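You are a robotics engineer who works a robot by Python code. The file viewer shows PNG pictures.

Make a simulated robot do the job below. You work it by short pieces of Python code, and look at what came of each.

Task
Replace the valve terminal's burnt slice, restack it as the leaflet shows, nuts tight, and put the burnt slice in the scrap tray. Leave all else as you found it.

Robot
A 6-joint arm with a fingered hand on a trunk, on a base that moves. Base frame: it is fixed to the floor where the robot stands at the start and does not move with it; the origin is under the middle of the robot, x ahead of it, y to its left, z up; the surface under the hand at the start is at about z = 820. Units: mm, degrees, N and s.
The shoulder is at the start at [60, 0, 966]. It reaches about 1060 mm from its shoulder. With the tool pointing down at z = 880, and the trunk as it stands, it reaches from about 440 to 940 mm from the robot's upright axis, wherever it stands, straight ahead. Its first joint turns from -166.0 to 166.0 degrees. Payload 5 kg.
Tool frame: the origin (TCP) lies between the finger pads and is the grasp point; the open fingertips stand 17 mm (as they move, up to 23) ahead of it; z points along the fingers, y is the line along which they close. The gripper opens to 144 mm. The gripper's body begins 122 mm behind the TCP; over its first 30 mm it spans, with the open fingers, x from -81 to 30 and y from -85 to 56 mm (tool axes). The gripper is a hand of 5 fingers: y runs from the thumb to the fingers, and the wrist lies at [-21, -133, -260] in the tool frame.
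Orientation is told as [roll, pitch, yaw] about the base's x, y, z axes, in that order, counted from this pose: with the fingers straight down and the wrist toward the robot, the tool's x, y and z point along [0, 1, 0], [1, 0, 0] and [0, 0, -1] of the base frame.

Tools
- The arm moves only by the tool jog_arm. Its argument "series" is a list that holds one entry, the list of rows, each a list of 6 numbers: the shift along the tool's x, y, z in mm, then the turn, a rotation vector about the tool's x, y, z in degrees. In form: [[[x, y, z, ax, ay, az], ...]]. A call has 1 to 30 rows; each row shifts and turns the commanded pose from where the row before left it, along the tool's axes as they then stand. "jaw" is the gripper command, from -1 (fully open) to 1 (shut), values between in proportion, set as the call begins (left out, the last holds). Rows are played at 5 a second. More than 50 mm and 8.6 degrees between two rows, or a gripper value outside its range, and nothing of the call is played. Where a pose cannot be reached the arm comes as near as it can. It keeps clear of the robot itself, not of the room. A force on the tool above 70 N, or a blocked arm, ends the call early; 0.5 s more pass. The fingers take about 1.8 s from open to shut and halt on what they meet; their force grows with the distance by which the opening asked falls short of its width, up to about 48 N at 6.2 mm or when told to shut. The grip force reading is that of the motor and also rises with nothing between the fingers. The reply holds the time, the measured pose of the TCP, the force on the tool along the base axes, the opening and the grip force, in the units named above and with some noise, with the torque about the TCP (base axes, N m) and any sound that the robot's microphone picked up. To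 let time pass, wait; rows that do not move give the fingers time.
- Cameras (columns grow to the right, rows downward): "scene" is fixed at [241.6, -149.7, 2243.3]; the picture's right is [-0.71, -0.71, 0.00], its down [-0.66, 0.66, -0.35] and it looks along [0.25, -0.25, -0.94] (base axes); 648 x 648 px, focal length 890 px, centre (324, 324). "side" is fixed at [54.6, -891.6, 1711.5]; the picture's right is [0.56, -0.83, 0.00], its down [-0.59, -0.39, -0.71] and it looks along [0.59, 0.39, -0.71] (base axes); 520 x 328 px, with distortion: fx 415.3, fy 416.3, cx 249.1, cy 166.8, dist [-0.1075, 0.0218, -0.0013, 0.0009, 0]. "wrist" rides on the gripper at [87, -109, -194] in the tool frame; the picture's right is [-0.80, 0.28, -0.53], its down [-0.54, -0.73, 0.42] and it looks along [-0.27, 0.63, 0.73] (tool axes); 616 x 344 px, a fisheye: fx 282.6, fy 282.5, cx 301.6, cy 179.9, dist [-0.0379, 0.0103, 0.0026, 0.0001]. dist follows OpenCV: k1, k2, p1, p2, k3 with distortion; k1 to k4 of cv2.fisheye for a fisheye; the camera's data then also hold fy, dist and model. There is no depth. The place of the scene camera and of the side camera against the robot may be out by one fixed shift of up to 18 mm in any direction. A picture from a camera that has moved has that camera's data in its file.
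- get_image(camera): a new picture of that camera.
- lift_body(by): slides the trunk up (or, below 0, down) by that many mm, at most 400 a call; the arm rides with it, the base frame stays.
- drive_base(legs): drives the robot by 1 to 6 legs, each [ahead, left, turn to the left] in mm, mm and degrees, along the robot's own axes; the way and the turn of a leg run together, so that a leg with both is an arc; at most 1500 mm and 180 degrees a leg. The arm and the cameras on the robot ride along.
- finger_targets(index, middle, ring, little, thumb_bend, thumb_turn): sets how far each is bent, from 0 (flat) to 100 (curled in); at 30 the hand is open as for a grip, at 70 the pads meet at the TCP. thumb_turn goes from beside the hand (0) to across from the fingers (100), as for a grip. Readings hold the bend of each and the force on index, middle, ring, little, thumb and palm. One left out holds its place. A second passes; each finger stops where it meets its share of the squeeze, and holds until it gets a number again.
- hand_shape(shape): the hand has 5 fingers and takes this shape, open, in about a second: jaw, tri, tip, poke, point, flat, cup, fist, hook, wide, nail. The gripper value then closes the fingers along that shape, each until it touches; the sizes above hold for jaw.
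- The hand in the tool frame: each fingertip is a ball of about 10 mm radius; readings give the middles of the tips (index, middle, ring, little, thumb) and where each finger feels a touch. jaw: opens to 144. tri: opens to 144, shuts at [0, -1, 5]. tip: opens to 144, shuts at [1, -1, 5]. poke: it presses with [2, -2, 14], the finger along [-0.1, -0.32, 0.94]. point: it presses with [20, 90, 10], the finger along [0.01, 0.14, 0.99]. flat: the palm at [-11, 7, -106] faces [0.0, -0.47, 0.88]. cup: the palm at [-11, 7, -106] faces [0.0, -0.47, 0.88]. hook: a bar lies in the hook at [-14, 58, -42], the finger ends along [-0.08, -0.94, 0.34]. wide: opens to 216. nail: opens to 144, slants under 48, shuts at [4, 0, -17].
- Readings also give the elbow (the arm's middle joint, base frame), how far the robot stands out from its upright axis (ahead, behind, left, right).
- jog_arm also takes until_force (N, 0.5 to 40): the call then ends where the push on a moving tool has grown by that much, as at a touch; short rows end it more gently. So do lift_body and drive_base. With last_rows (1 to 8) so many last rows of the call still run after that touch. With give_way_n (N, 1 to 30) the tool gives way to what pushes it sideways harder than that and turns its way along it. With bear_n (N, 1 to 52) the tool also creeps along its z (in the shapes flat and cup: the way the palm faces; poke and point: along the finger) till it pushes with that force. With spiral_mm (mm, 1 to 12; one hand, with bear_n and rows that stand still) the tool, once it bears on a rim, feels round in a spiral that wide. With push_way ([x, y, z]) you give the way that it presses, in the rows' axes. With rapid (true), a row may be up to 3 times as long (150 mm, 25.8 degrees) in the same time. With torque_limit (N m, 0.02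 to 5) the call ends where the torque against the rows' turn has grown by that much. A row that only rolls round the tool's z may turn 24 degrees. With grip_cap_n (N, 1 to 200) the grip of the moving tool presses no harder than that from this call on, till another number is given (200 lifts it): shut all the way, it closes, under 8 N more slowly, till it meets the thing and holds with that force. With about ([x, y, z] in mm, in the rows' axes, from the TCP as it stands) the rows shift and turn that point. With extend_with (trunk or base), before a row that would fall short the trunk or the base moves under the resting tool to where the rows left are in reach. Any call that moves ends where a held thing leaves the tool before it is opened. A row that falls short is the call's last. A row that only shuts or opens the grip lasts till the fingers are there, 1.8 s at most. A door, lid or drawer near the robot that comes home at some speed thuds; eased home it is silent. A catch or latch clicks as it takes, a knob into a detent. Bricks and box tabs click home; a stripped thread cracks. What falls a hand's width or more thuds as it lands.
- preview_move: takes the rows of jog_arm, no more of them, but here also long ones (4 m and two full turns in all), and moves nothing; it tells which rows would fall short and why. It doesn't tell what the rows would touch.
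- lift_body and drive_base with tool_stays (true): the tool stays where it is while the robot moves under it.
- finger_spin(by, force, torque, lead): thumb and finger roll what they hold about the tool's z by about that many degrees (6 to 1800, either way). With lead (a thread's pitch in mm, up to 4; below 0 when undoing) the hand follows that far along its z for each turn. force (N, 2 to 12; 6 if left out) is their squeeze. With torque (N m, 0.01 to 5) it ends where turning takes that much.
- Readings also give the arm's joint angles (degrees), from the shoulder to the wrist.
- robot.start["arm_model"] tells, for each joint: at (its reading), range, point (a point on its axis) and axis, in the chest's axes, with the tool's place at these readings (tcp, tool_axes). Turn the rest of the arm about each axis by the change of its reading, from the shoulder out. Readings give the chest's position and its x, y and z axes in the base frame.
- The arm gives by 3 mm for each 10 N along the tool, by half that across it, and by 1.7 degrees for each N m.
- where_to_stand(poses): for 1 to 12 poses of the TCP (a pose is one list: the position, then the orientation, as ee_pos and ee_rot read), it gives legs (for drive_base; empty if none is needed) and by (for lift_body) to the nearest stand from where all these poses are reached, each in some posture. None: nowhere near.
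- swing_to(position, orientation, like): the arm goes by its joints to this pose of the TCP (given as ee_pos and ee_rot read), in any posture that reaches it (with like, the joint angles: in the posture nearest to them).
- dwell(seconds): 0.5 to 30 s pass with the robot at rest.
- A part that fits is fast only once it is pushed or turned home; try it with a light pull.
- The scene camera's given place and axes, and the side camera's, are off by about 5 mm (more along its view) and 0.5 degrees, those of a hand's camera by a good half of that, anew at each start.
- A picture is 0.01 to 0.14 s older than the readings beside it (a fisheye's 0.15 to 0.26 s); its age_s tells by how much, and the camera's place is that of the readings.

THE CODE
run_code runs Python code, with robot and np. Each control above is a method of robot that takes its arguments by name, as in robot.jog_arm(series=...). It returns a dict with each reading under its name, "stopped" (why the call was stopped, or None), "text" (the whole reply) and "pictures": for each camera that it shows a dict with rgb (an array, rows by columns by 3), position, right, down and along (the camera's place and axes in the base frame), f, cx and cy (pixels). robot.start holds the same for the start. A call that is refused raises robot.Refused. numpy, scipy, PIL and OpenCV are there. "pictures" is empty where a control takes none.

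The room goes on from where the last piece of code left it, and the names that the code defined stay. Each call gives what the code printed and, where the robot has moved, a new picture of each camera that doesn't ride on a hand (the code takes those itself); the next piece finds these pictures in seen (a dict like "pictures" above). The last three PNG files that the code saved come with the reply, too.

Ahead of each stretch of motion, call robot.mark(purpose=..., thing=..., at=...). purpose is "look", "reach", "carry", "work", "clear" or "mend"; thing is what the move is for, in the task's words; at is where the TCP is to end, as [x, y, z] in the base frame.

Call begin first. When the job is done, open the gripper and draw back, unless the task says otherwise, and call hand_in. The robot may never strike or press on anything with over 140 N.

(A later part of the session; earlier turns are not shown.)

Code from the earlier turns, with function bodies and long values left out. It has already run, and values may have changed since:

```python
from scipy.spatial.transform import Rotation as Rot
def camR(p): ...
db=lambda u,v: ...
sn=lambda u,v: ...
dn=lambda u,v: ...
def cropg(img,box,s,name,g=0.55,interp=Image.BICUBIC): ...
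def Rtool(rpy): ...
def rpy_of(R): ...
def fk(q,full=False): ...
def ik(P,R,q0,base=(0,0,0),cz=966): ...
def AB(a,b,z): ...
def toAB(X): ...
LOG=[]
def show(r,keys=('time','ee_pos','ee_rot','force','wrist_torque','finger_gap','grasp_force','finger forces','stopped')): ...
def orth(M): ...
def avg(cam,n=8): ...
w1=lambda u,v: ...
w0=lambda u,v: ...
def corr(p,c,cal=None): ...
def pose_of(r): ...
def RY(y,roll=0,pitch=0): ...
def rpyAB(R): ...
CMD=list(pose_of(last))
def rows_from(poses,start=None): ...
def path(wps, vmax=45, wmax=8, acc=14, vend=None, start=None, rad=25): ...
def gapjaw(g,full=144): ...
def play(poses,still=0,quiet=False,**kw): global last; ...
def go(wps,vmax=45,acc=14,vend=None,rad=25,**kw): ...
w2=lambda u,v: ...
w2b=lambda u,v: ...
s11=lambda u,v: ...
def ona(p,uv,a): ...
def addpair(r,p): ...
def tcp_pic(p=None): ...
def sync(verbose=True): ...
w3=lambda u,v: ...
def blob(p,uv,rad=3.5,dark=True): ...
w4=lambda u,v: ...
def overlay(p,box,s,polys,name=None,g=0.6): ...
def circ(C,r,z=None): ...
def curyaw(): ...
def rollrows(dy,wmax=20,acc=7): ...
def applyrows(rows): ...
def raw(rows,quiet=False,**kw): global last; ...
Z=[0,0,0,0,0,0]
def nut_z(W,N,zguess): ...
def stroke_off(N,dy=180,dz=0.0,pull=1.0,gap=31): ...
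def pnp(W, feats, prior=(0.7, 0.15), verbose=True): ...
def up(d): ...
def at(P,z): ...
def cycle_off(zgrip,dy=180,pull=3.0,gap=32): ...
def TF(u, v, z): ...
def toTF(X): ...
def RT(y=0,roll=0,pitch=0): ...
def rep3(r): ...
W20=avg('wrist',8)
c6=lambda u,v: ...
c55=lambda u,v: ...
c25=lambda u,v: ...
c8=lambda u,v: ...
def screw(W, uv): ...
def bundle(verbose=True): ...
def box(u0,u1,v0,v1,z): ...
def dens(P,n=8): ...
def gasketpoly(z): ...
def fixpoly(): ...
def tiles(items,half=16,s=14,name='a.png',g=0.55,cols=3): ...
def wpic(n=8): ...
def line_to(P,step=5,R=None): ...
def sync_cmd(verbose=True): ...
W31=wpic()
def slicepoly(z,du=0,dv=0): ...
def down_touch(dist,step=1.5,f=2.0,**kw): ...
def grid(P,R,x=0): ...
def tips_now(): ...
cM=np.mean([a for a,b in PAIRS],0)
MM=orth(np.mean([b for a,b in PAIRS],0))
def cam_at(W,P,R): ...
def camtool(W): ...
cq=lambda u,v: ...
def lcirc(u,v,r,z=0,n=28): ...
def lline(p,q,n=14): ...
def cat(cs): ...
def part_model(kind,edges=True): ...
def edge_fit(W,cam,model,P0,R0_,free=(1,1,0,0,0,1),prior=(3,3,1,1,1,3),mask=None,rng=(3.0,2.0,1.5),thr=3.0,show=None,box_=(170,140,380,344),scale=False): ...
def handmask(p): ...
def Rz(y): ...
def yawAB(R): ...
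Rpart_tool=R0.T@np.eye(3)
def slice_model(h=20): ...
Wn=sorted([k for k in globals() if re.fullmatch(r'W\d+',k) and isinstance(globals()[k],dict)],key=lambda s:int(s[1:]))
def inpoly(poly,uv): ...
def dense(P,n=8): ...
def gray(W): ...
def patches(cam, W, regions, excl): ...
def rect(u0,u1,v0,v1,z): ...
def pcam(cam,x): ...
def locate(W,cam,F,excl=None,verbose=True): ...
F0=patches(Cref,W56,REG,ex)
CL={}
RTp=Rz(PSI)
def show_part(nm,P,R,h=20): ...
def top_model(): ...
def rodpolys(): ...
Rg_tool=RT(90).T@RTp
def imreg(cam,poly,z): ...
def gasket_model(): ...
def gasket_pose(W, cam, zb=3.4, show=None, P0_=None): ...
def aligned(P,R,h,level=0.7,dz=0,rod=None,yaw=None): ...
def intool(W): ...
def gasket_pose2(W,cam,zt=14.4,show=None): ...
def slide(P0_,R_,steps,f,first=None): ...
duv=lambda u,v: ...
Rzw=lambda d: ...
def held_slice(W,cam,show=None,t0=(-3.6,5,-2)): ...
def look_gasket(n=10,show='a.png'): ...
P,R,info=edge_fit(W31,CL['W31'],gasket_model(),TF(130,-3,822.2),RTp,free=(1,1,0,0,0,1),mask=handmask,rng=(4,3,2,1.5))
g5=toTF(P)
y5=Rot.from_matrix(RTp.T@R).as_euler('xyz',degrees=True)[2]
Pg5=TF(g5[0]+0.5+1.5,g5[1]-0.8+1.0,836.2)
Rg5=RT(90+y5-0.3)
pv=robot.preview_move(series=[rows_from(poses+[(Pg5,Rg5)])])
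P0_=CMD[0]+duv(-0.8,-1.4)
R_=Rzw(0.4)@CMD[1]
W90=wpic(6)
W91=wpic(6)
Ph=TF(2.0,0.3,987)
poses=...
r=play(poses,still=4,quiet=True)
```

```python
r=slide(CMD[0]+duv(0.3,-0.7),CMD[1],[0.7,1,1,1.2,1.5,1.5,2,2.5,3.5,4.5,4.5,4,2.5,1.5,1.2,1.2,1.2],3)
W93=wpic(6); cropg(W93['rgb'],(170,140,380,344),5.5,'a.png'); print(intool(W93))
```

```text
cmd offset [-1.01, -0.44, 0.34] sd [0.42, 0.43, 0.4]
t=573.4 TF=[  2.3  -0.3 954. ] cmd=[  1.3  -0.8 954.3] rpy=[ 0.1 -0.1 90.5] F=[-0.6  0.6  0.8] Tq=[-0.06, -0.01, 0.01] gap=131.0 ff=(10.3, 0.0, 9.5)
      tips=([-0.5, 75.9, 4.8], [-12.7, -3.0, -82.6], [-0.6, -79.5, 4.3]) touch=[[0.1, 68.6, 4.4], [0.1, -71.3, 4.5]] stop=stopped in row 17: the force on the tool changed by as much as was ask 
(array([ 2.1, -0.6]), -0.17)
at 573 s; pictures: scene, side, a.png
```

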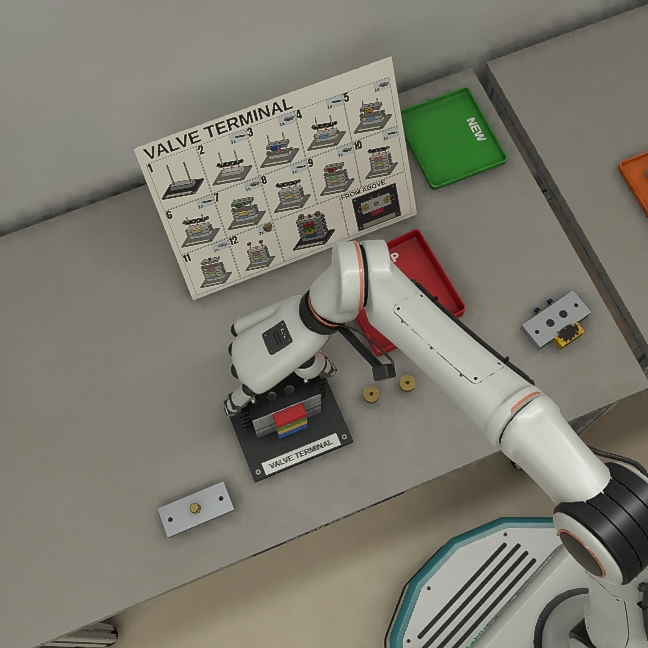

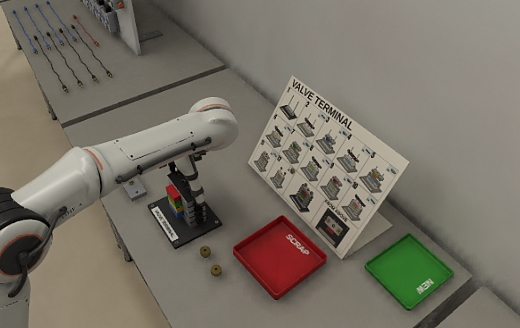

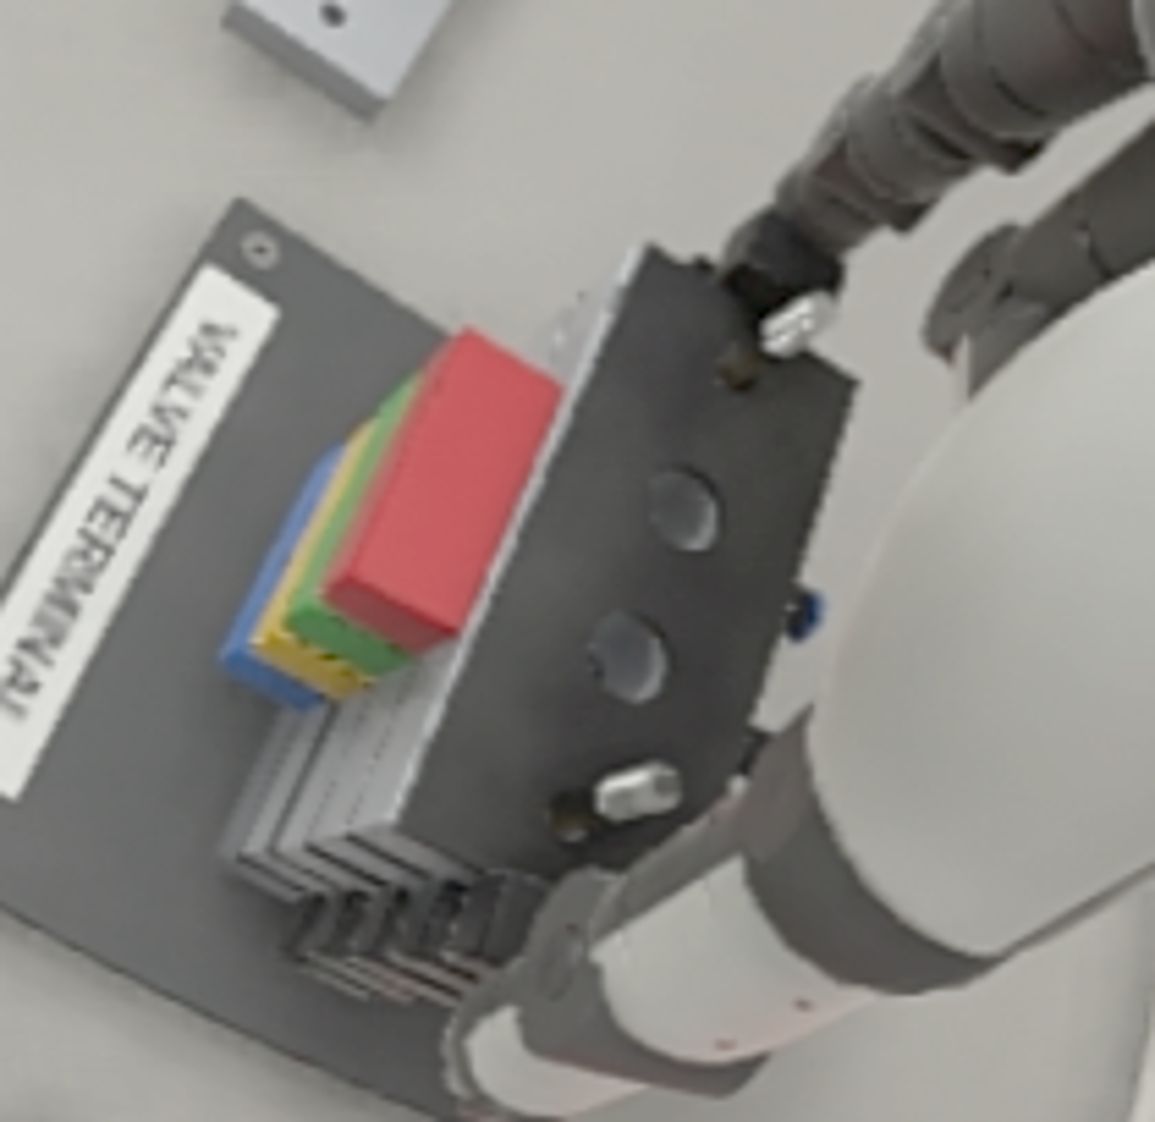

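```python
robot.mark(purpose='clear',thing='gasket',at=at(CMD[0],997).tolist())
r=raw([Z],jaw=-1,quiet=True); rep3(r)
Ppl=TF(-93.3,185.5,837.5)
poses=path([(at(CMD[0],996),RT(90)),(TF(-70,140,996),RT(18)),(at(Ppl,925),RT(0)),(at(Ppl,880),RT(0))],vmax=45,acc=7,vend=5,rad=14)
print(len(poses),[(np.round(toTF(p)).tolist(),float(rpyAB(r)[2].round())) for p,r in poses[-9:]])
robot.mark(purpose='reach',thing='end plate',at=Ppl.tolist())
r=play(poses,quiet=True); rep3(r)
r=robot.hand_shape(shape='tri'); last=r; rep3(r)
W94=wpic(8)
P0t=np.array([0,0,r['ee_pos'][2]-833.9])
Pp,Rp,info=edge_fit(W94,camtool(W94),part_model('plate'),P0t,Rpart_tool,free=(1,1,0,0,0,1),mask=handmask,rng=(4,3,2,1.5),show='a.png')
print(np.round(Pp,2),info)
for r_ in LOG:
    if r_.get('shape')=='tri' and 50>r_['finger_gap']>35: print(r_['time'],np.round(toTF(r_['ee_pos']),1),r_['finger_gap'],r_['fingertips'],r_['finger forces'])
```

```text
t=578.5 TF=[  2.2  -0.3 953.7] cmd=[  1.3  -0.8 954.3] rpy=[ 0.1 -0.2 90.5] F=[0.2 0.4 0.1] Tq=[-0.03, -0.01, 0.0] gap=129.7 ff=(0.1, 0.0, 0.0)
      tips=([0.3, 81.6, 2.9], [-12.0, -5.9, -67.3], [-0.1, -82.7, 2.2]) touch=[] stop= 
19 [([-56.0, 113.0, 996.0], 32.0), ([-64.0, 129.0, 996.0], 24.0), ([-73.0, 145.0, 987.0], 16.0), ([-82.0, 163.0, 960.0], 9.0), ([-89.0, 178.0, 937.0], 3.0), ([-93.0, 185.0, 916.0], 0.0), ([-93.0, 186.0, 897.0], 0.0), ([-93.0, 186.0, 885.0], 0.0), ([-93.0, 186.0, 880.0], 0.0)]
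t=583.4 TF=[-91.9 184.9 880.4] cmd=[-93.3 185.5 880. ] rpy=[0.  0.2 0.3] F=[ 0.6 -0.1 -0.4] Tq=[-0.02, 0.0, -0.01] gap=129.7 ff=(0.0, 0.1, 0.0)
      tips=([0.3, 81.6, 2.9], [-12.0, -5.9, -67.3], [0.9, -83.2, 2.9]) touch=[] stop= 
t=584.5 TF=[-91.9 185.  880.4] cmd=[-93.3 185.5 880. ] rpy=[0.  0.2 0.3] F=[-0.1  0.2  0.9] Tq=[-0.02, -0.01, 0.01] gap=133.0 ff=(0.0, 0.0, 0.0)
      tips=([13.5, 81.4, 5.0], [-12.6, 74.6, 5.1], [0.9, -83.2, 2.9]) touch=[] stop= 
[-0.5  0.9 46.5] {'n': 93, 'mad': 0.11, 'bias': [0.11, 0.42, -0.05, 0.22, 0.15, 0.0], 'd': [0.88, -0.51, 0.42]}
225.4 [ -1.1  -0.5 955.7] 43.7 [[13.2, 32.8, 6.1], [-13.1, 32.3, 5.2], [-35.1, -9.8, -86.4], [-51.0, -9.8, -94.7], [0.5, -31.7, 4.1]] [10.0, 7.7, 0.1, 0.0, 17.5, 0.1]
227.4 [  0.7   0.4 986. ] 43.5 [[12.2, 32.3, 5.5], [-12.4, 32.3, 5.1], [-35.5, -6.9, -92.8], [-52.3, -7.7, -100.5], [0.5, -31.7, 4.1]] [9.6, 7.6, 0.1, 0.0, 17.4, 0.0]
230.1 [-92.8 186.8 847.6] 43.5 [[12.2, 32.3, 5.5], [-12.4, 32.3, 5.1], [-35.5, -6.9, -92.8], [-52.3, -7.7, -100.5], [0.5, -31.7, 4.1]] [9.4, 7.6, 0.0, 0.1, 16.9, 0.0]
232.4 [-92.2 184.6 837.6] 43.5 [[12.2, 32.3, 5.5], [-12.4, 32.3, 5.1], [-35.5, -6.9, -92.8], [-52.3, -7.7, -100.5], [0.5, -31.7, 4.1]] [9.6, 7.7, 0.1, 0.0, 17.3, 0.1]
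at 587 s; pictures: scene, side, a.png
```

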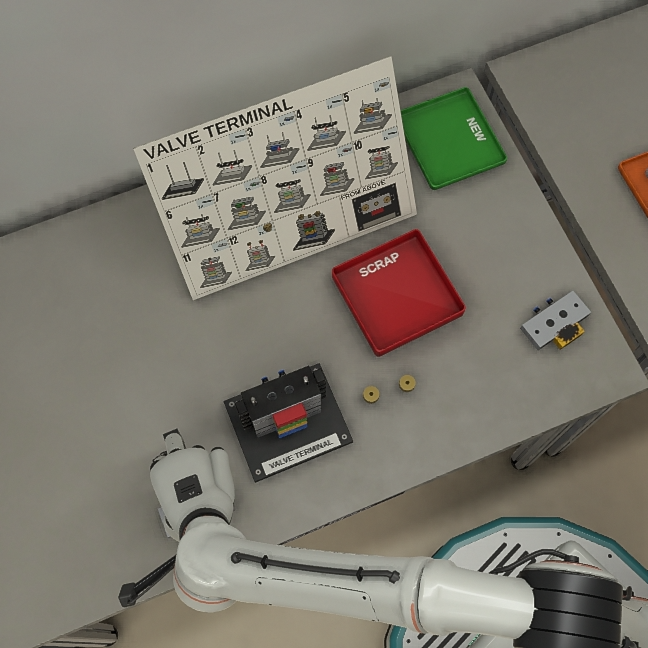

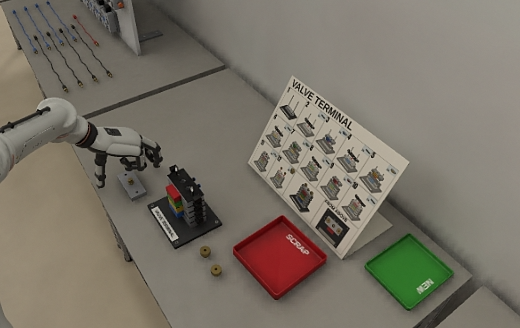

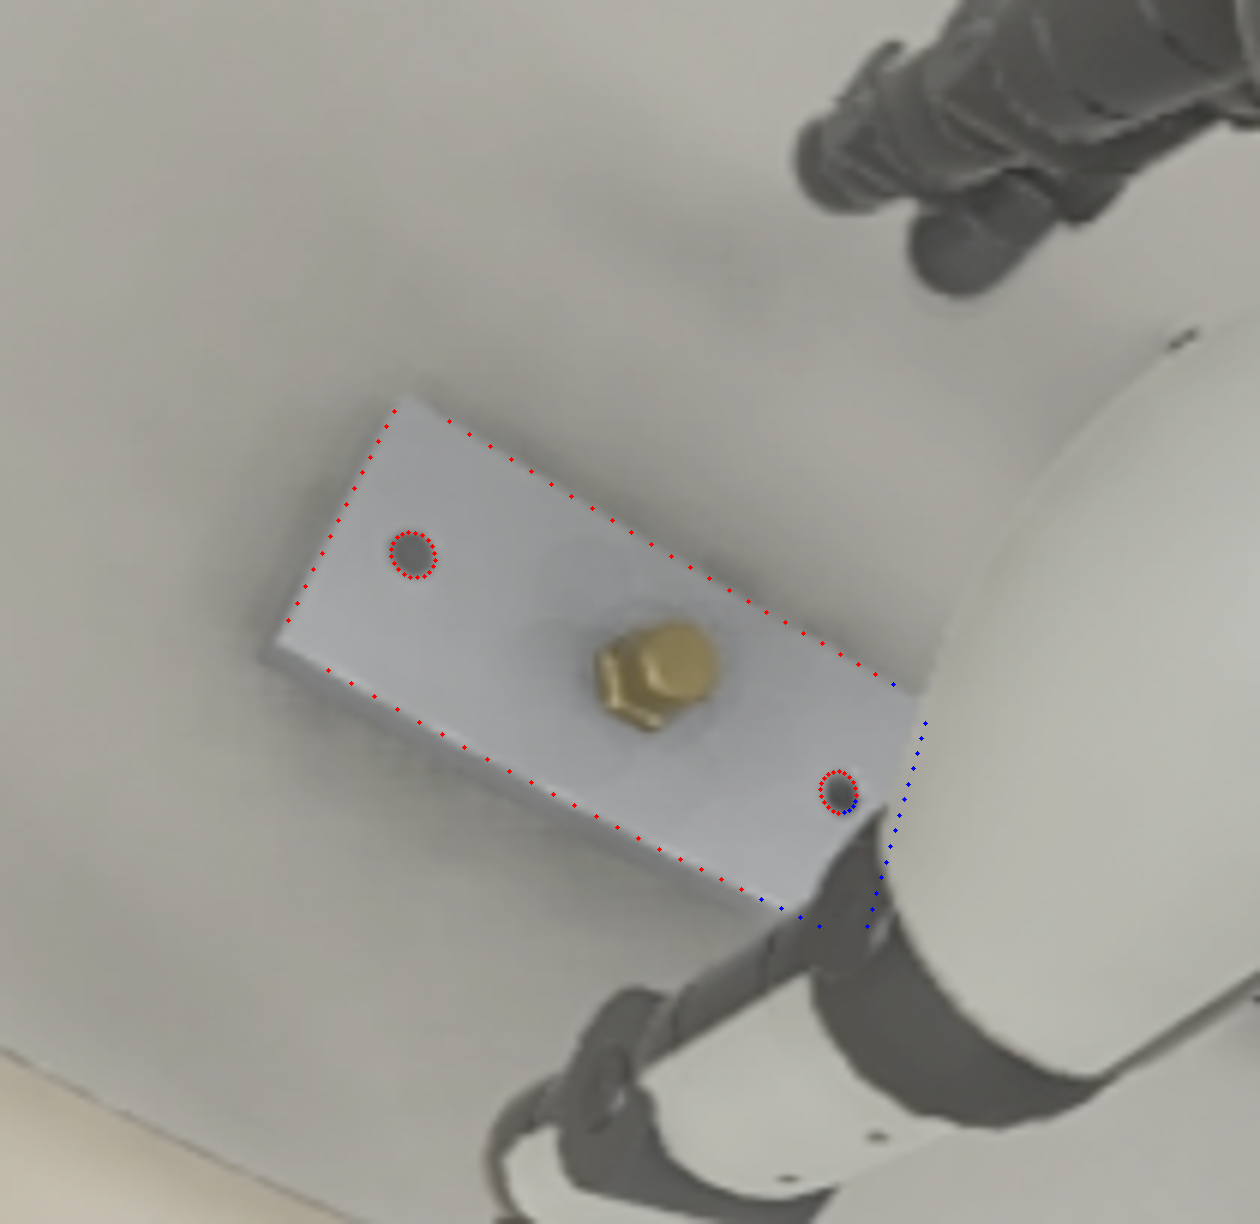

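```python
Pg=at(CMD[0]+duv(1.3,-0.6),837.2)
robot.mark(purpose='reach',thing='end plate',at=Pg.tolist())
r=play(path([(Pg,RT(0.3))],vmax=8,acc=3,vend=1.2),quiet=True,jaw=gapjaw(72)); rep3(r)
r=raw([Z],jaw=1,grip_cap_n=20,quiet=True); rep3(r)
if r['finger forces'][4]<14: r=raw([Z,Z],quiet=True); rep3(r)
W95=wpic(6)
Pp,Rp,info=edge_fit(W95,camtool(W95),part_model('plate'),np.array([0,0,3.4]),Rpart_tool,free=(1,1,0,0,0,1),mask=handmask)
print(np.round(Pp,2),info)
def plate_model(h=13.2):
    return cat([lcirc(0,42,3.7,0,20),lline((24,-55,0),(24,55,0),24),lline((-24,-55,0),(-24,55,0),24),lline((-24,55,0),(24,55,0)),
        lline((-24,55,-h),(24,55,-h),14),lline((-24,10,-h),(-24,55,-h),14)])
def held_plate(W,cam,show=None):
    P,R,info=edge_fit(W,cam,plate_model(),W['cmd'][0]+W['cmd'][1]@np.array([0,0,3.4]),RTp,free=(1,1,1,1,1,1),prior=(3,3,0.7,1.5,1.5,3),mask=handmask,thr=1.5,rng=(4,3,2,1.5),show=show); show_part('held',P,R,13.2); print(info['n'],info['mad']); return P,R
if r['finger forces'][4]>14 and 40<r['finger_gap']<50 and min(r['finger forces'][:2])>3 and r['ee_pos'][2]<839:
    Ph=TF(-0.6,0.5,988)
    robot.mark(purpose='carry',thing='end plate',at=at(Ph,956).tolist())
    poses=path([(CMD[0]+[0,0,60],CMD[1]),(TF(-65,130,1001),RT(0.2)),(at(Ph,1000),RT(0.2)),(Ph,RT(0.2))],vmax=45,acc=10,vend=3,rad=30)
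    print(len(poses),[np.round(toTF(p)).tolist() for p,_ in poses[-9:]])
    r=play(poses,still=3,quiet=True); rep3(r)
    W96=wpic(10); C96=locate(W96,cam_at(W96,*CMD),F0); P,R=held_plate(W96,C96,'a.png')
    if 'cmd' in W20: held_plate(W20,CL['W20'],'b.png')
```

```text
t=590.0 TF=[-91.  185.1 837.9] cmd=[-92.  184.9 837.2] rpy=[-0.1  0.1  0.8] F=[ 0.2 -1.   0.8] Tq=[0.05, -0.03, -0.02] gap=71.8 ff=(1.3, 0.1, 0.0)
      tips=([12.0, 46.6, 6.4], [-12.7, 45.7, 6.6], [-0.3, -46.4, 4.5]) touch=[[18.7, 48.2, 17.2]] stop= 
t=592.1 TF=[-91.2 185.  838. ] cmd=[-92.  184.9 837.2] rpy=[-0.1  0.   0.8] F=[0.6 0.3 2.1] Tq=[0.09, -0.05, 0.04] gap=40.4 ff=(12.5, 9.3, 19.1)
      tips=([11.8, 29.8, 5.5], [-13.5, 29.0, 5.4], [0.0, -34.0, 4.9]) touch=[[13.1, 23.6, 8.3], [-12.8, 21.7, 4.9], [-0.3, -26.5, 3.8]] stop= 
[-1.  -1.   3.4] {'n': 63, 'mad': 0.08, 'bias': [-0.02, 0.0, -0.04, 0.16, -0.1, 0.0], 'd': [-0.98, -1.03, -0.59]}
12 [[-84.0, 168.0, 928.0], [-74.0, 149.0, 966.0], [-62.0, 125.0, 996.0], [-45.0, 89.0, 1001.0], [-26.0, 52.0, 1000.0], [-12.0, 23.0, 1000.0], [-2.0, 4.0, 1000.0], [-1.0, 0.0, 991.0], [-1.0, 0.0, 988.0]]
t=595.3 TF=[  0.3   1.3 988.8] cmd=[ -0.6   0.5 988. ] rpy=[-0.1 -0.1  0.4] F=[-0.3  0.  -2.2] Tq=[-0.01, -0.01, -0.02] gap=39.8 ff=(9.5, 9.5, 19.0)
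      tips=([11.8, 29.8, 5.5], [-11.8, 29.5, 5.0], [-1.0, -33.7, 4.3]) touch=[[11.9, 21.6, 6.2], [-13.2, 22.2, 4.9], [-0.9, -25.9, 3.9]] stop= 
locate n 62 med 0.07 dP [0.78, 1.36] -0.72 dR [-0.14, -0.19, 0.05] sd [0.09, 0.08, 0.23, 0.03, 0.04, 0.02]
held top [-1.73, 0.81, 984.47] rot [0.35, -0.21, 0.79] botL [-2.26, 42.89, 971.53] botR [-1.1, -41.1, 971.01]
84 0.1
at 595 s; pictures: scene, side, a.png
```

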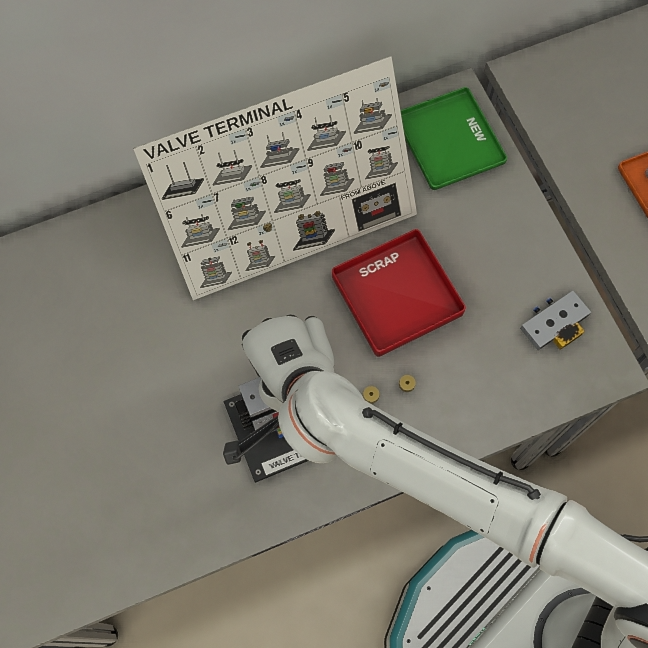

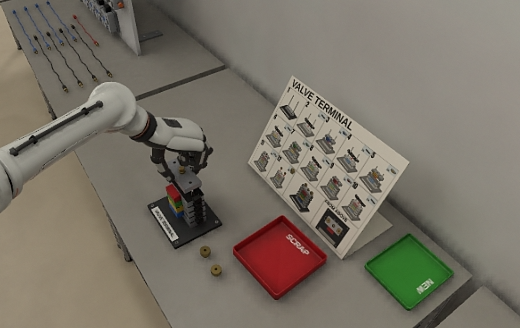

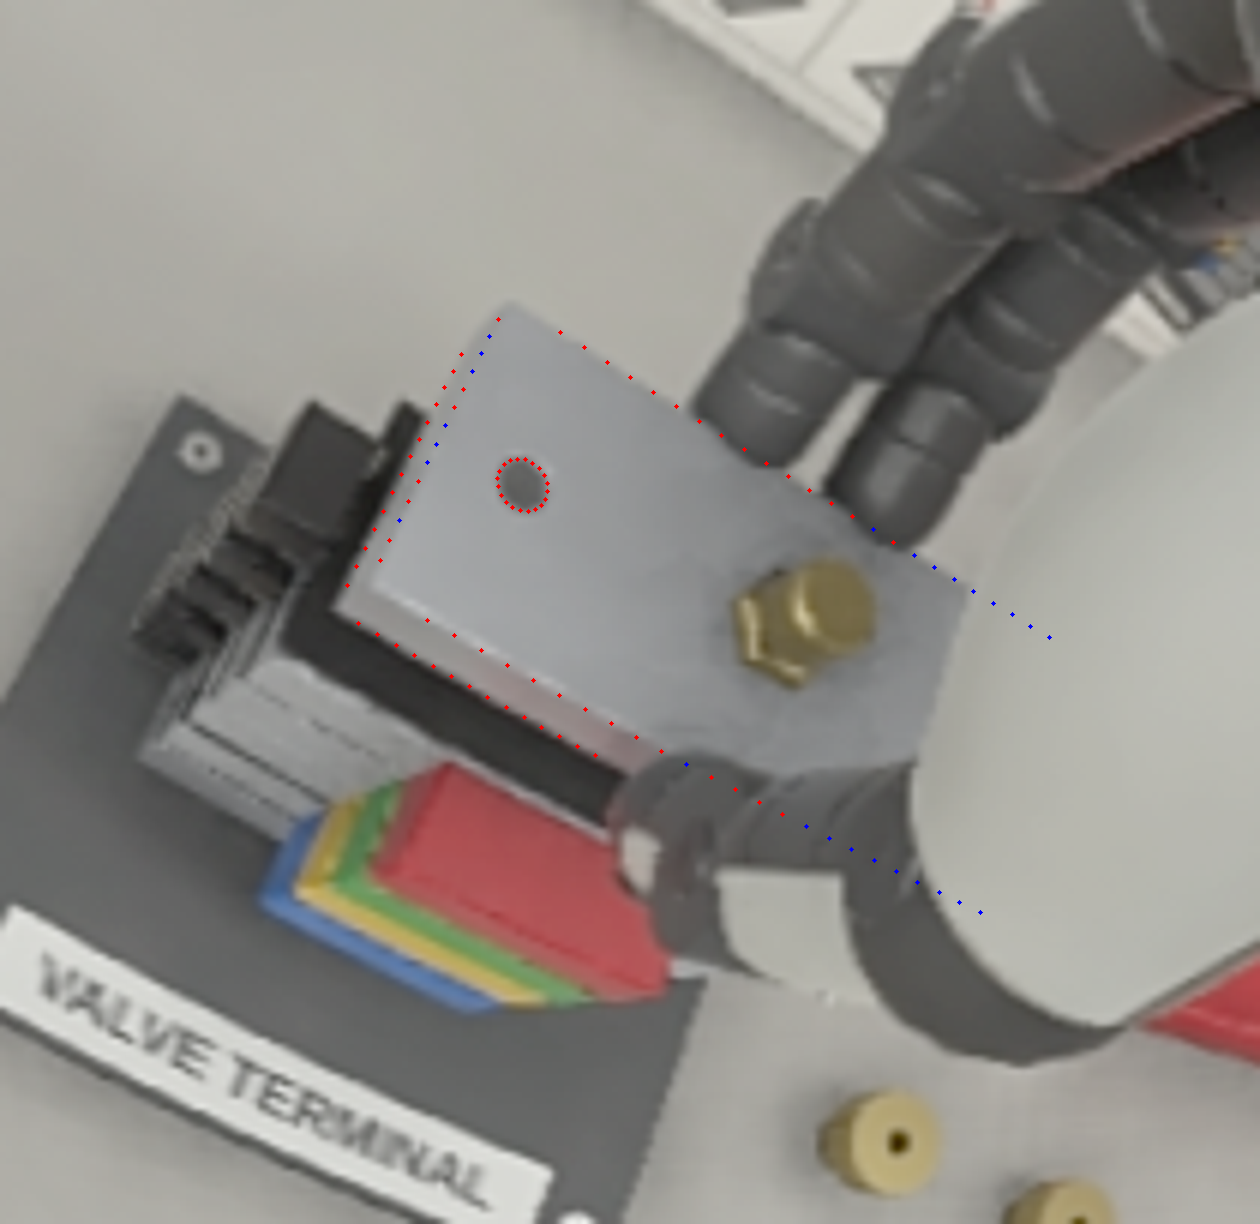

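```python
Pa,Ra=aligned(P,R,13.2,level=0.3,rod=(0,0.7)); print(toTF(Pa),rpyAB(Ra))
r=slide(Pa,Ra,[0.3,0.8,1,1.3,1.6,2,2,3,4,5,4,3,2,1.5,1.5,1.2,1.2],6)
W97=wpic(6); cropg(W97['rgb'],(130,100,430,344),4,'a.png')
P,R=held_plate(W97,cam_at(W97,*pose_of(r)))
```

```text
[  1.1   0.3 988. ] [-0.1  0.1  0.1]
cmd offset [-0.02, 0.07, -0.31] sd [0.37, 0.45, 0.41]
t=599.4 TF=[  3.6   0.7 956.2] cmd=[  1.1   0.4 955.9] rpy=[-0.1 -0.1  0.1] F=[-0.1  2.6  0.5] Tq=[0.05, -0.03, -0.01] gap=39.8 ff=(10.0, 9.4, 19.2)
      tips=([11.8, 29.8, 5.5], [-11.8, 29.5, 5.0], [-0.2, -33.6, 3.7]) touch=[[12.8, 21.9, 6.0], [-12.3, 22.3, 4.5], [-0.1, -26.3, 3.4]] stop=stopped in row 17: the force on the tool changed by as much as was ask 
held top [1.97, -1.12, 952.8] rot [0.63, -0.9, 0.23] botL [2.0, 41.03, 940.07] botR [2.36, -42.97, 939.14]
81 0.19
at 599 s; pictures: scene, side, a.png
```

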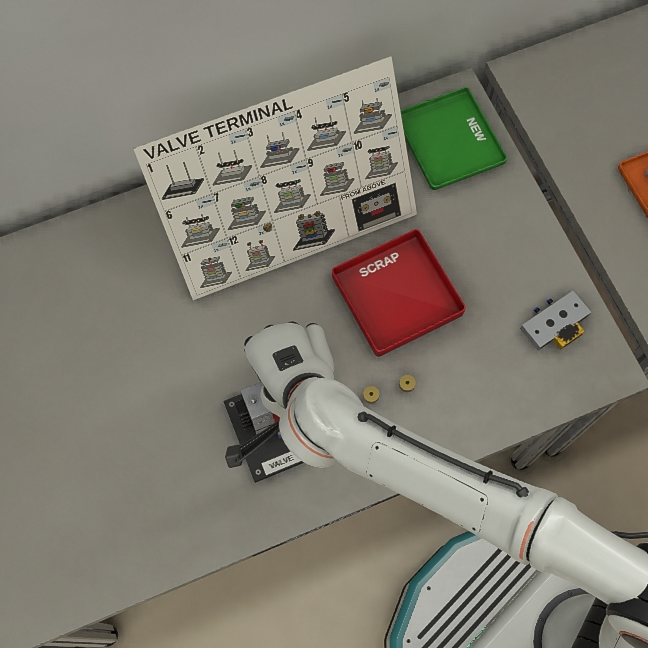

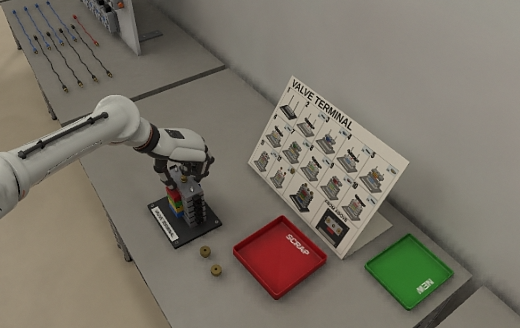

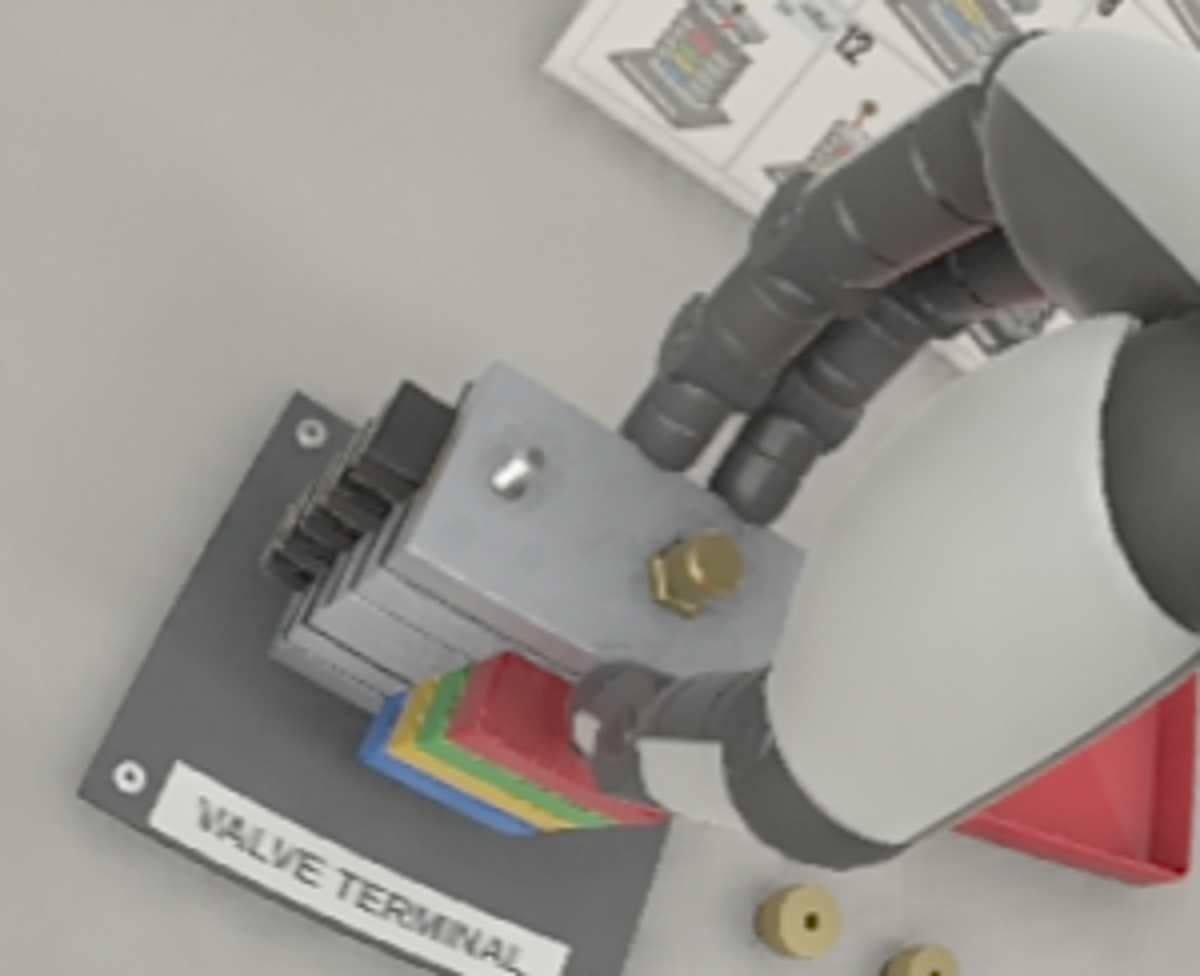

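```python
robot.mark(purpose='clear',thing='end plate',at=at(CMD[0],997).tolist())
r=raw([[0,0,-1,0,0,0],Z],jaw=gapjaw(72),quiet=True); rep3(r)
W98=wpic(8); C98=locate(W98,cam_at(W98,*CMD),F0)
P,R,info=edge_fit(W98,C98,plate_model(),TF(0,0.5,952.7),RTp,free=(1,1,1,0,0,1),prior=(3,3,1,3,3,3),mask=handmask,thr=1.5); show_part('plate',P,R,13.2)
for r_ in LOG:
    if r_['time']<222 and r_.get('shape')=='tip':
        P,R=pose_of(r_); print(r_['time'],np.round(toTF(P),1).tolist(),float(rpyAB(R)[2].round()),r_['finger_gap'],r_['fingertips'][0],r_['fingertips'][4],r_['finger forces'][0],r_['finger forces'][4],np.round(toAB(r_.get('mean force',r_['force'])),1).tolist(),r_['wrist_torque'][2],(r_['stopped'] or '')[:20])
```

```text
t=600.2 TF=[  2.3  -1.  958.6] cmd=[  1.1   0.4 956.9] rpy=[-0.3 -0.1 -0.1] F=[ 0.1  0.4 -0.1] Tq=[0.01, 0.0, -0.05] gap=45.6 ff=(0.1, 0.1, 0.0)
      tips=([12.3, 32.3, 5.3], [-12.1, 33.4, 6.2], [0.2, -37.0, 5.4]) touch=[] stop= 
locate n 57 med 0.06 dP [-0.01, -0.29] -0.15 dR [-0.1, -0.17, 0.07] sd [0.08, 0.07, 0.2, 0.04, 0.03, 0.02]
plate top [-0.54, -0.09, 954.79] rot [0.0, 0.0, -0.11] botL [-0.46, 41.91, 941.59] botR [-0.63, -42.09, 941.59]
6.4 [-3.1, -38.1, 1015.2] 0.0 56.4 [0.0, 37.9, 4.3] [0.3, -38.4, 3.8] 0.0 0.0 [0.5, 0.3, -0.6] -0.01 
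7.9 [-3.2, -43.5, 976.1] -0.0 40.2 [-0.1, 31.6, 6.4] [0.3, -31.0, 3.6] 0.1 0.0 [0.2, 0.3, 0.2] -0.02 
10.2 [-3.0, -43.2, 976.6] -0.0 20.6 [0.1, 22.9, 6.7] [-0.3, -19.2, 3.8] 7.4 6.4 [0.5, 0.2, 0.2] -0.03 
11.7 [-0.7, -42.3, 975.2] -0.0 32.2 [1.7, 25.3, 4.7] [0.4, -26.1, 3.6] 0.1 0.1 [-0.0, -0.7, -0.4] 0.02 
60.3 [-0.2, -42.6, 975.3] 0.0 39.9 [-0.4, 29.4, 5.8] [0.1, -30.8, 3.8] 0.0 0.1 [1.4, 0.5, 0.8] 0.01 
64.3 [0.5, -41.3, 974.9] 115.0 19.7 [0.1, 17.9, 5.4] [0.6, -21.0, 3.9] 14.9 12.6 [-3.6, 1.1, -2.8] -0.02 
69.6 [0.2, -41.1, 974.6] -65.0 30.4 [-0.5, 24.9, 5.9] [-0.1, -27.7, 4.7] 0.0 0.0 [-0.2, -0.6, 0.2] 0.02 
74.0 [0.0, -41.3, 975.4] 115.0 18.7 [0.7, 18.5, 6.1] [1.9, -21.3, 3.2] 14.4 12.8 [-3.0, 0.9, -0.4] -0.07 
74.9 [-1.1, -42.5, 976.5] 115.0 17.5 [1.4, 19.1, 5.7] [0.9, -20.7, 4.4] 14.3 12.9 [-3.9, 0.4, -4.4] -0.05 
78.3 [1.1, -41.1, 976.1] -65.0 31.9 [0.0, 25.6, 5.5] [0.3, -26.6, 3.8] 0.0 0.1 [-0.4, 0.5, 0.3] -0.01 
82.8 [-0.4, -42.7, 978.2] 115.0 20.1 [1.4, 19.5, 5.4] [1.5, -19.8, 3.9] 12.7 11.9 [-2.5, -0.4, -4.5] -0.02 
86.2 [0.4, -41.7, 978.1] -65.0 30.5 [0.9, 25.3, 6.4] [-0.5, -26.3, 3.6] 0.0 0.1 [-0.3, -0.4, 0.7] 0.04 
90.7 [-0.3, -42.4, 978.4] 115.0 18.5 [1.0, 18.6, 6.1] [0.4, -21.0, 4.3] 12.9 12.7 [-2.8, -0.3, -3.9] -0.05 
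94.1 [0.0, -41.4, 977.4] -65.0 29.2 [-0.9, 25.5, 5.1] [0.4, -27.3, 4.0] 0.0 0.0 [0.2, 0.7, 0.3] 0.02 
98.6 [-0.4, -41.1, 977.6] 115.0 17.4 [1.3, 18.3, 6.1] [1.2, -21.5, 3.8] 15.0 13.2 [-2.9, 0.9, -4.0] -0.03 
102.0 [0.7, -41.8, 980.0] -65.0 30.3 [-0.6, 26.1, 5.3] [-0.4, -27.1, 3.7] 0.0 0.0 [0.2, -0.8, 1.0] 0.01 
106.6 [-0.2, -41.4, 979.0] 115.0 16.5 [1.5, 18.3, 5.9] [1.9, -20.7, 3.6] 14.2 14.5 [-3.5, -0.8, -4.3] -0.03 
110.2 [-0.1, -40.9, 978.1] -65.0 33.3 [1.0, 26.4, 5.4] [1.1, -27.1, 4.0] 0.0 0.0 [0.7, -0.2, -0.9] -0.03 
114.9 [0.0, -42.4, 982.4] 115.0 22.1 [1.2, 19.9, 4.6] [1.0, -20.2, 3.5] 12.7 12.6 [-0.1, -0.1, -0.4] 0.01 
116.1 [1.4, -42.3, 1006.8] 115.0 22.1 [1.2, 19.9, 4.6] [1.0, -20.2, 3.5] 12.6 12.6 [-0.4, 0.5, -0.4] 0.04 
120.1 [-29.2, -142.3, 858.2] 0.0 22.1 [1.2, 19.9, 4.6] [0.8, -18.6, 4.3] 12.5 12.4 [-0.4, -0.1, -0.6] -0.02 
122.6 [-29.8, -142.1, 842.6] -0.0 22.1 [1.2, 19.9, 4.6] [0.8, -18.6, 4.3] 12.4 12.6 [0.4, -0.2, 0.5] -0.02 stopped in row 9: th
124.1 [-30.4, -141.8, 842.4] -0.0 44.9 [-0.7, 31.0, 5.2] [0.3, -32.2, 4.2] 0.0 0.1 [0.2, -0.3, 0.0] -0.02 
128.1 [0.9, 42.5, 1001.4] -85.0 45.3 [-0.3, 31.3, 5.1] [0.3, -32.2, 4.2] 0.1 0.0 [-0.3, 0.3, -0.3] -0.01 
129.4 [1.2, 41.5, 975.2] -85.0 28.8 [1.0, 20.8, 5.7] [-0.2, -22.0, 2.9] 1.7 1.6 [0.7, -0.5, 1.0] 0.0 
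130.5 [0.8, 41.7, 973.7] -80.0 23.5 [1.1, 20.1, 4.1] [0.8, -20.0, 3.9] 17.9 18.1 [0.2, -0.9, 1.3] 0.0 
131.2 [0.8, 41.7, 973.7] -74.0 24.0 [1.1, 20.1, 4.1] [2.4, -19.8, 3.7] 17.4 17.8 [-0.1, -0.9, -0.3] -0.05 
131.7 [0.2, 41.7, 973.4] -65.0 24.5 [1.1, 20.1, 4.1] [2.7, -20.3, 3.2] 18.3 17.6 [2.9, 0.4, 1.4] -0.03 
134.2 [0.1, 42.0, 975.2] 68.0 23.9 [1.0, 18.1, 5.0] [0.3, -20.2, 3.1] 17.1 19.6 [-4.0, -0.9, 1.4] -0.01 
138.6 [1.3, 43.5, 974.7] -82.0 31.8 [-0.3, 26.4, 6.6] [-1.2, -27.0, 4.2] 0.1 0.0 [-0.4, 1.1, 1.0] -0.03 
142.1 [-1.5, 42.1, 974.8] 68.0 20.5 [1.2, 19.4, 6.0] [0.8, -21.0, 4.4] 12.2 15.1 [-5.4, 0.1, -0.5] -0.04 
147.6 [-1.2, 41.5, 976.4] -82.0 30.5 [0.3, 25.3, 5.7] [0.0, -26.4, 4.5] 0.7 0.0 [0.0, 0.7, 0.1] 0.02 
151.1 [-1.6, 41.9, 976.5] 68.0 22.5 [0.4, 19.1, 4.9] [0.5, -21.0, 4.3] 13.9 11.3 [1.4, 1.9, -0.2] -0.04 
155.0 [-0.6, 40.8, 977.0] -82.0 31.0 [0.2, 25.6, 6.1] [-0.1, -27.2, 5.0] 1.5 0.0 [0.6, 0.3, 1.8] 0.01 
159.0 [-0.2, 40.4, 976.7] 68.0 20.6 [0.8, 18.9, 3.9] [-0.4, -19.8, 4.2] 12.8 13.5 [0.5, -0.8, 0.3] -0.02 
163.0 [0.7, 42.7, 977.0] -82.0 33.2 [0.4, 26.0, 5.8] [1.0, -27.4, 3.4] 0.4 0.0 [-0.2, 0.0, 0.9] 0.02 
166.5 [0.2, 41.7, 976.5] 68.0 23.6 [0.2, 18.3, 5.8] [1.5, -21.0, 3.8] 11.5 12.8 [-1.8, -1.4, 0.0] -0.05 
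170.4 [0.8, 43.2, 977.9] -82.0 34.4 [0.7, 27.0, 5.0] [-0.3, -27.0, 4.1] 0.0 0.0 [-0.4, -0.2, 0.6] -0.02 
174.7 [-0.0, 42.0, 978.5] 68.0 21.3 [0.7, 19.8, 4.7] [0.0, -21.1, 4.7] 10.3 14.1 [-3.0, -2.2, -4.8] -0.05 
178.2 [0.8, 40.8, 978.3] -82.0 30.2 [-0.4, 26.1, 5.7] [-1.1, -27.0, 4.6] 0.0 0.0 [-0.5, -0.4, 0.9] -0.01 
182.2 [0.5, 40.5, 978.7] 68.0 21.1 [0.8, 20.2, 4.9] [0.9, -20.8, 3.9] 12.2 13.0 [-1.4, -0.0, -5.6] -0.01 
185.3 [0.8, 40.8, 978.2] -82.0 31.4 [-0.6, 25.8, 5.9] [0.3, -26.8, 4.5] 0.0 0.0 [-0.2, 0.4, 0.2] 0.0 
189.3 [0.3, 41.9, 978.3] 68.0 21.1 [0.9, 19.4, 5.1] [0.1, -20.5, 3.1] 14.1 11.4 [0.6, 2.2, -6.1] -0.04 
192.5 [-0.3, 42.1, 978.2] -82.0 31.3 [1.2, 26.5, 6.3] [-0.3, -28.2, 3.8] 0.0 0.0 [0.4, -0.4, 0.8] -0.01 
196.5 [0.7, 41.3, 979.1] 68.0 19.2 [0.6, 18.3, 6.0] [0.3, -21.0, 3.8] 13.1 12.4 [-2.3, 0.6, -6.1] -0.01 
199.5 [2.1, 41.1, 979.0] -82.0 33.1 [0.3, 27.3, 5.7] [-0.1, -27.4, 3.6] 0.0 0.0 [-0.1, -0.7, -0.1] -0.01 
203.5 [1.8, 41.8, 981.5] 68.0 23.0 [0.3, 19.8, 5.8] [-0.3, -20.7, 4.0] 12.5 13.5 [-2.0, 0.3, -1.4] 0.0 
205.9 [1.4, 41.7, 1005.3] 67.0 23.0 [0.3, 19.8, 5.8] [0.8, -21.4, 2.8] 12.3 12.6 [0.5, -0.3, -0.4] -0.01 
209.3 [-37.1, -201.8, 853.5] 30.0 19.0 [0.6, 18.5, 6.3] [1.1, -22.0, 4.1] 5.4 5.5 [-0.2, 0.4, 0.0] -0.01 
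211.0 [-36.5, -201.3, 843.4] 30.0 19.5 [0.6, 18.5, 6.3] [1.1, -22.0, 4.1] 5.6 5.7 [-0.2, 0.2, -0.3] -0.01 stopped in row 6: th
212.7 [-36.5, -201.3, 843.3] 30.0 39.8 [-0.1, 32.2, 5.7] [0.8, -33.1, 5.3] 0.1 0.1 [-0.0, 0.2, 0.2] 0.0 
215.2 [-0.0, 1.8, 1012.7] -0.0 67.5 [-0.2, 45.1, 4.5] [0.1, -46.0, 5.3] 0.1 0.0 [-0.5, 0.1, 0.1] -0.02
at 601 s; pictures: scene, side
```

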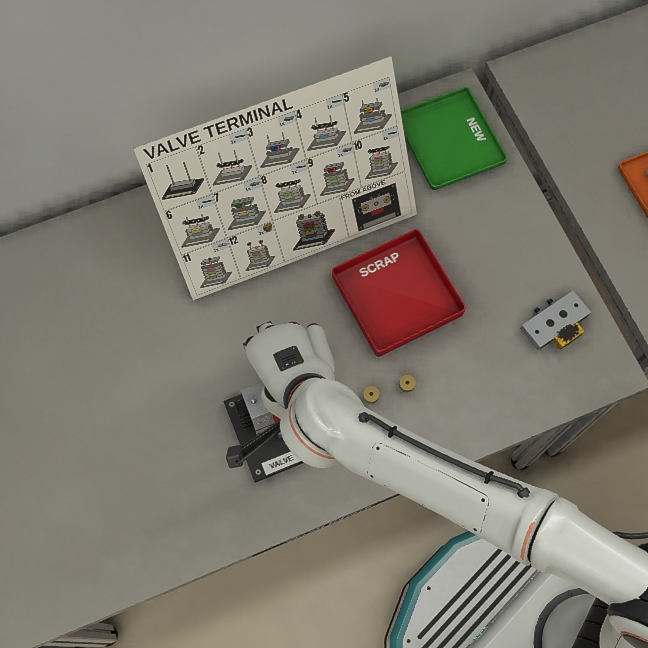

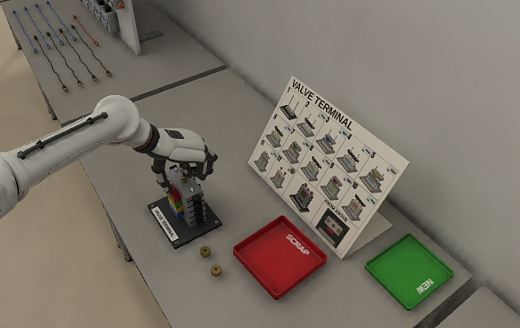

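```python
W99=wpic(10); C99=locate(W99,cam_at(W99,*CMD),F0)
def plate_top(W,c,show=None,z=952.7):
    m=cat([lline((24,12,0),(24,55,0),16),lline((-24,12,0),(-24,55,0),16),lline((-24,55,0),(24,55,0)),lline((-24,12,-13.2),(-24,55,-13.2),14)])
    return edge_fit(W,c,m,TF(0,0.5,z),RTp,free=(1,1,0,0,0,1),prior=(3,3,1,3,3,3),mask=handmask,thr=1.5,show=show)
for k in Wn:
    w=globals()[k]
    if 'cmd' not in w:
        c=corr(w,'wrist'); Rt=camR(w)@MM.T; Pt=w['position']-Rt@cM; print(k,np.round(toTF(Pt),1),rpyAB(Rt).round(0))
P,R,info=plate_top(W99,C99,'a.png'); show_part('now',P,R,13.2); print(info)
```

```text
locate n 57 med 0.06 dP [-0.09, -0.29] -0.2 dR [-0.09, -0.16, 0.08] sd [0.09, 0.07, 0.21, 0.04, 0.04, 0.02]
W0 [-139.3  271.8 1175.8] [-0.  0. 23.]
W1 [ -52.1 -163.1 1176.1] [ 0.  0. 22.]
W2 [  -4.4  -37.9 1015.5] [0. 0. 0.]
W3 [ -3.4 -42.6 976.9] [-0.  0. -0.]
W4 [ -3.2 -42.3 977.5] [-0.  0. -0.]
W5 [  2.3 -42.9 988.9] [-0. -1.  0.]
W6 [ -0.3 -41.6 975.6] [-0.  0.  0.]
W7 [ -0.3 -41.6 975.6] [-0.  0.  0.]
W8 [ -1.1 -40.2 976.3] [ -0.  -0. 115.]
W9 [   2.6  -39.4 1006.9] [  0.   0. 115.]
W10 [ -30.7 -141.5  859. ] [ 0. -0.  0.]
W11 [ -31.5 -143.1  842.7] [-0. -0. -0.]
W12 [  -1.2   44.1 1000. ] [  0.  -0. -85.]
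W13 [ -0.2  42.4 975. ] [ -0.  -0. -65.]
W14 [   2.2   42.5 1006.5] [-0.  0. 68.]
W15 [ -36.8 -201.2  843.1] [ 0. -0. 30.]
W16 [ -36.8 -201.1  843. ] [ 0.  0. 30.]
W17 [  -2.1    1.7 1012.5] [-0.  0.  0.]
W18 [ -2.5   0.  955.4] [-0.  0. -0.]
W19 [ -0.9   0.2 956.3] [-0.  0.  0.]
W20 [ -1.8  -0.7 985.2] [-0.  0.  0.]
W21 [-94.  185.4 836.5] [-0.  0.  0.]
W22 [-93.8 185.6 836.6] [-0.  0.  0.]
now top [0.44, -0.05, 952.7] rot [0.0, 0.0, 0.07] botL [0.39, 41.95, 939.5] botR [0.49, -42.05, 939.5]
{'n': 54, 'mad': 0.09, 'bias': [-0.38, 0.03, -0.01, 0.95], 'd': [0.44, -0.55, 0.07]}
at 601 s; pictures: a.png
```

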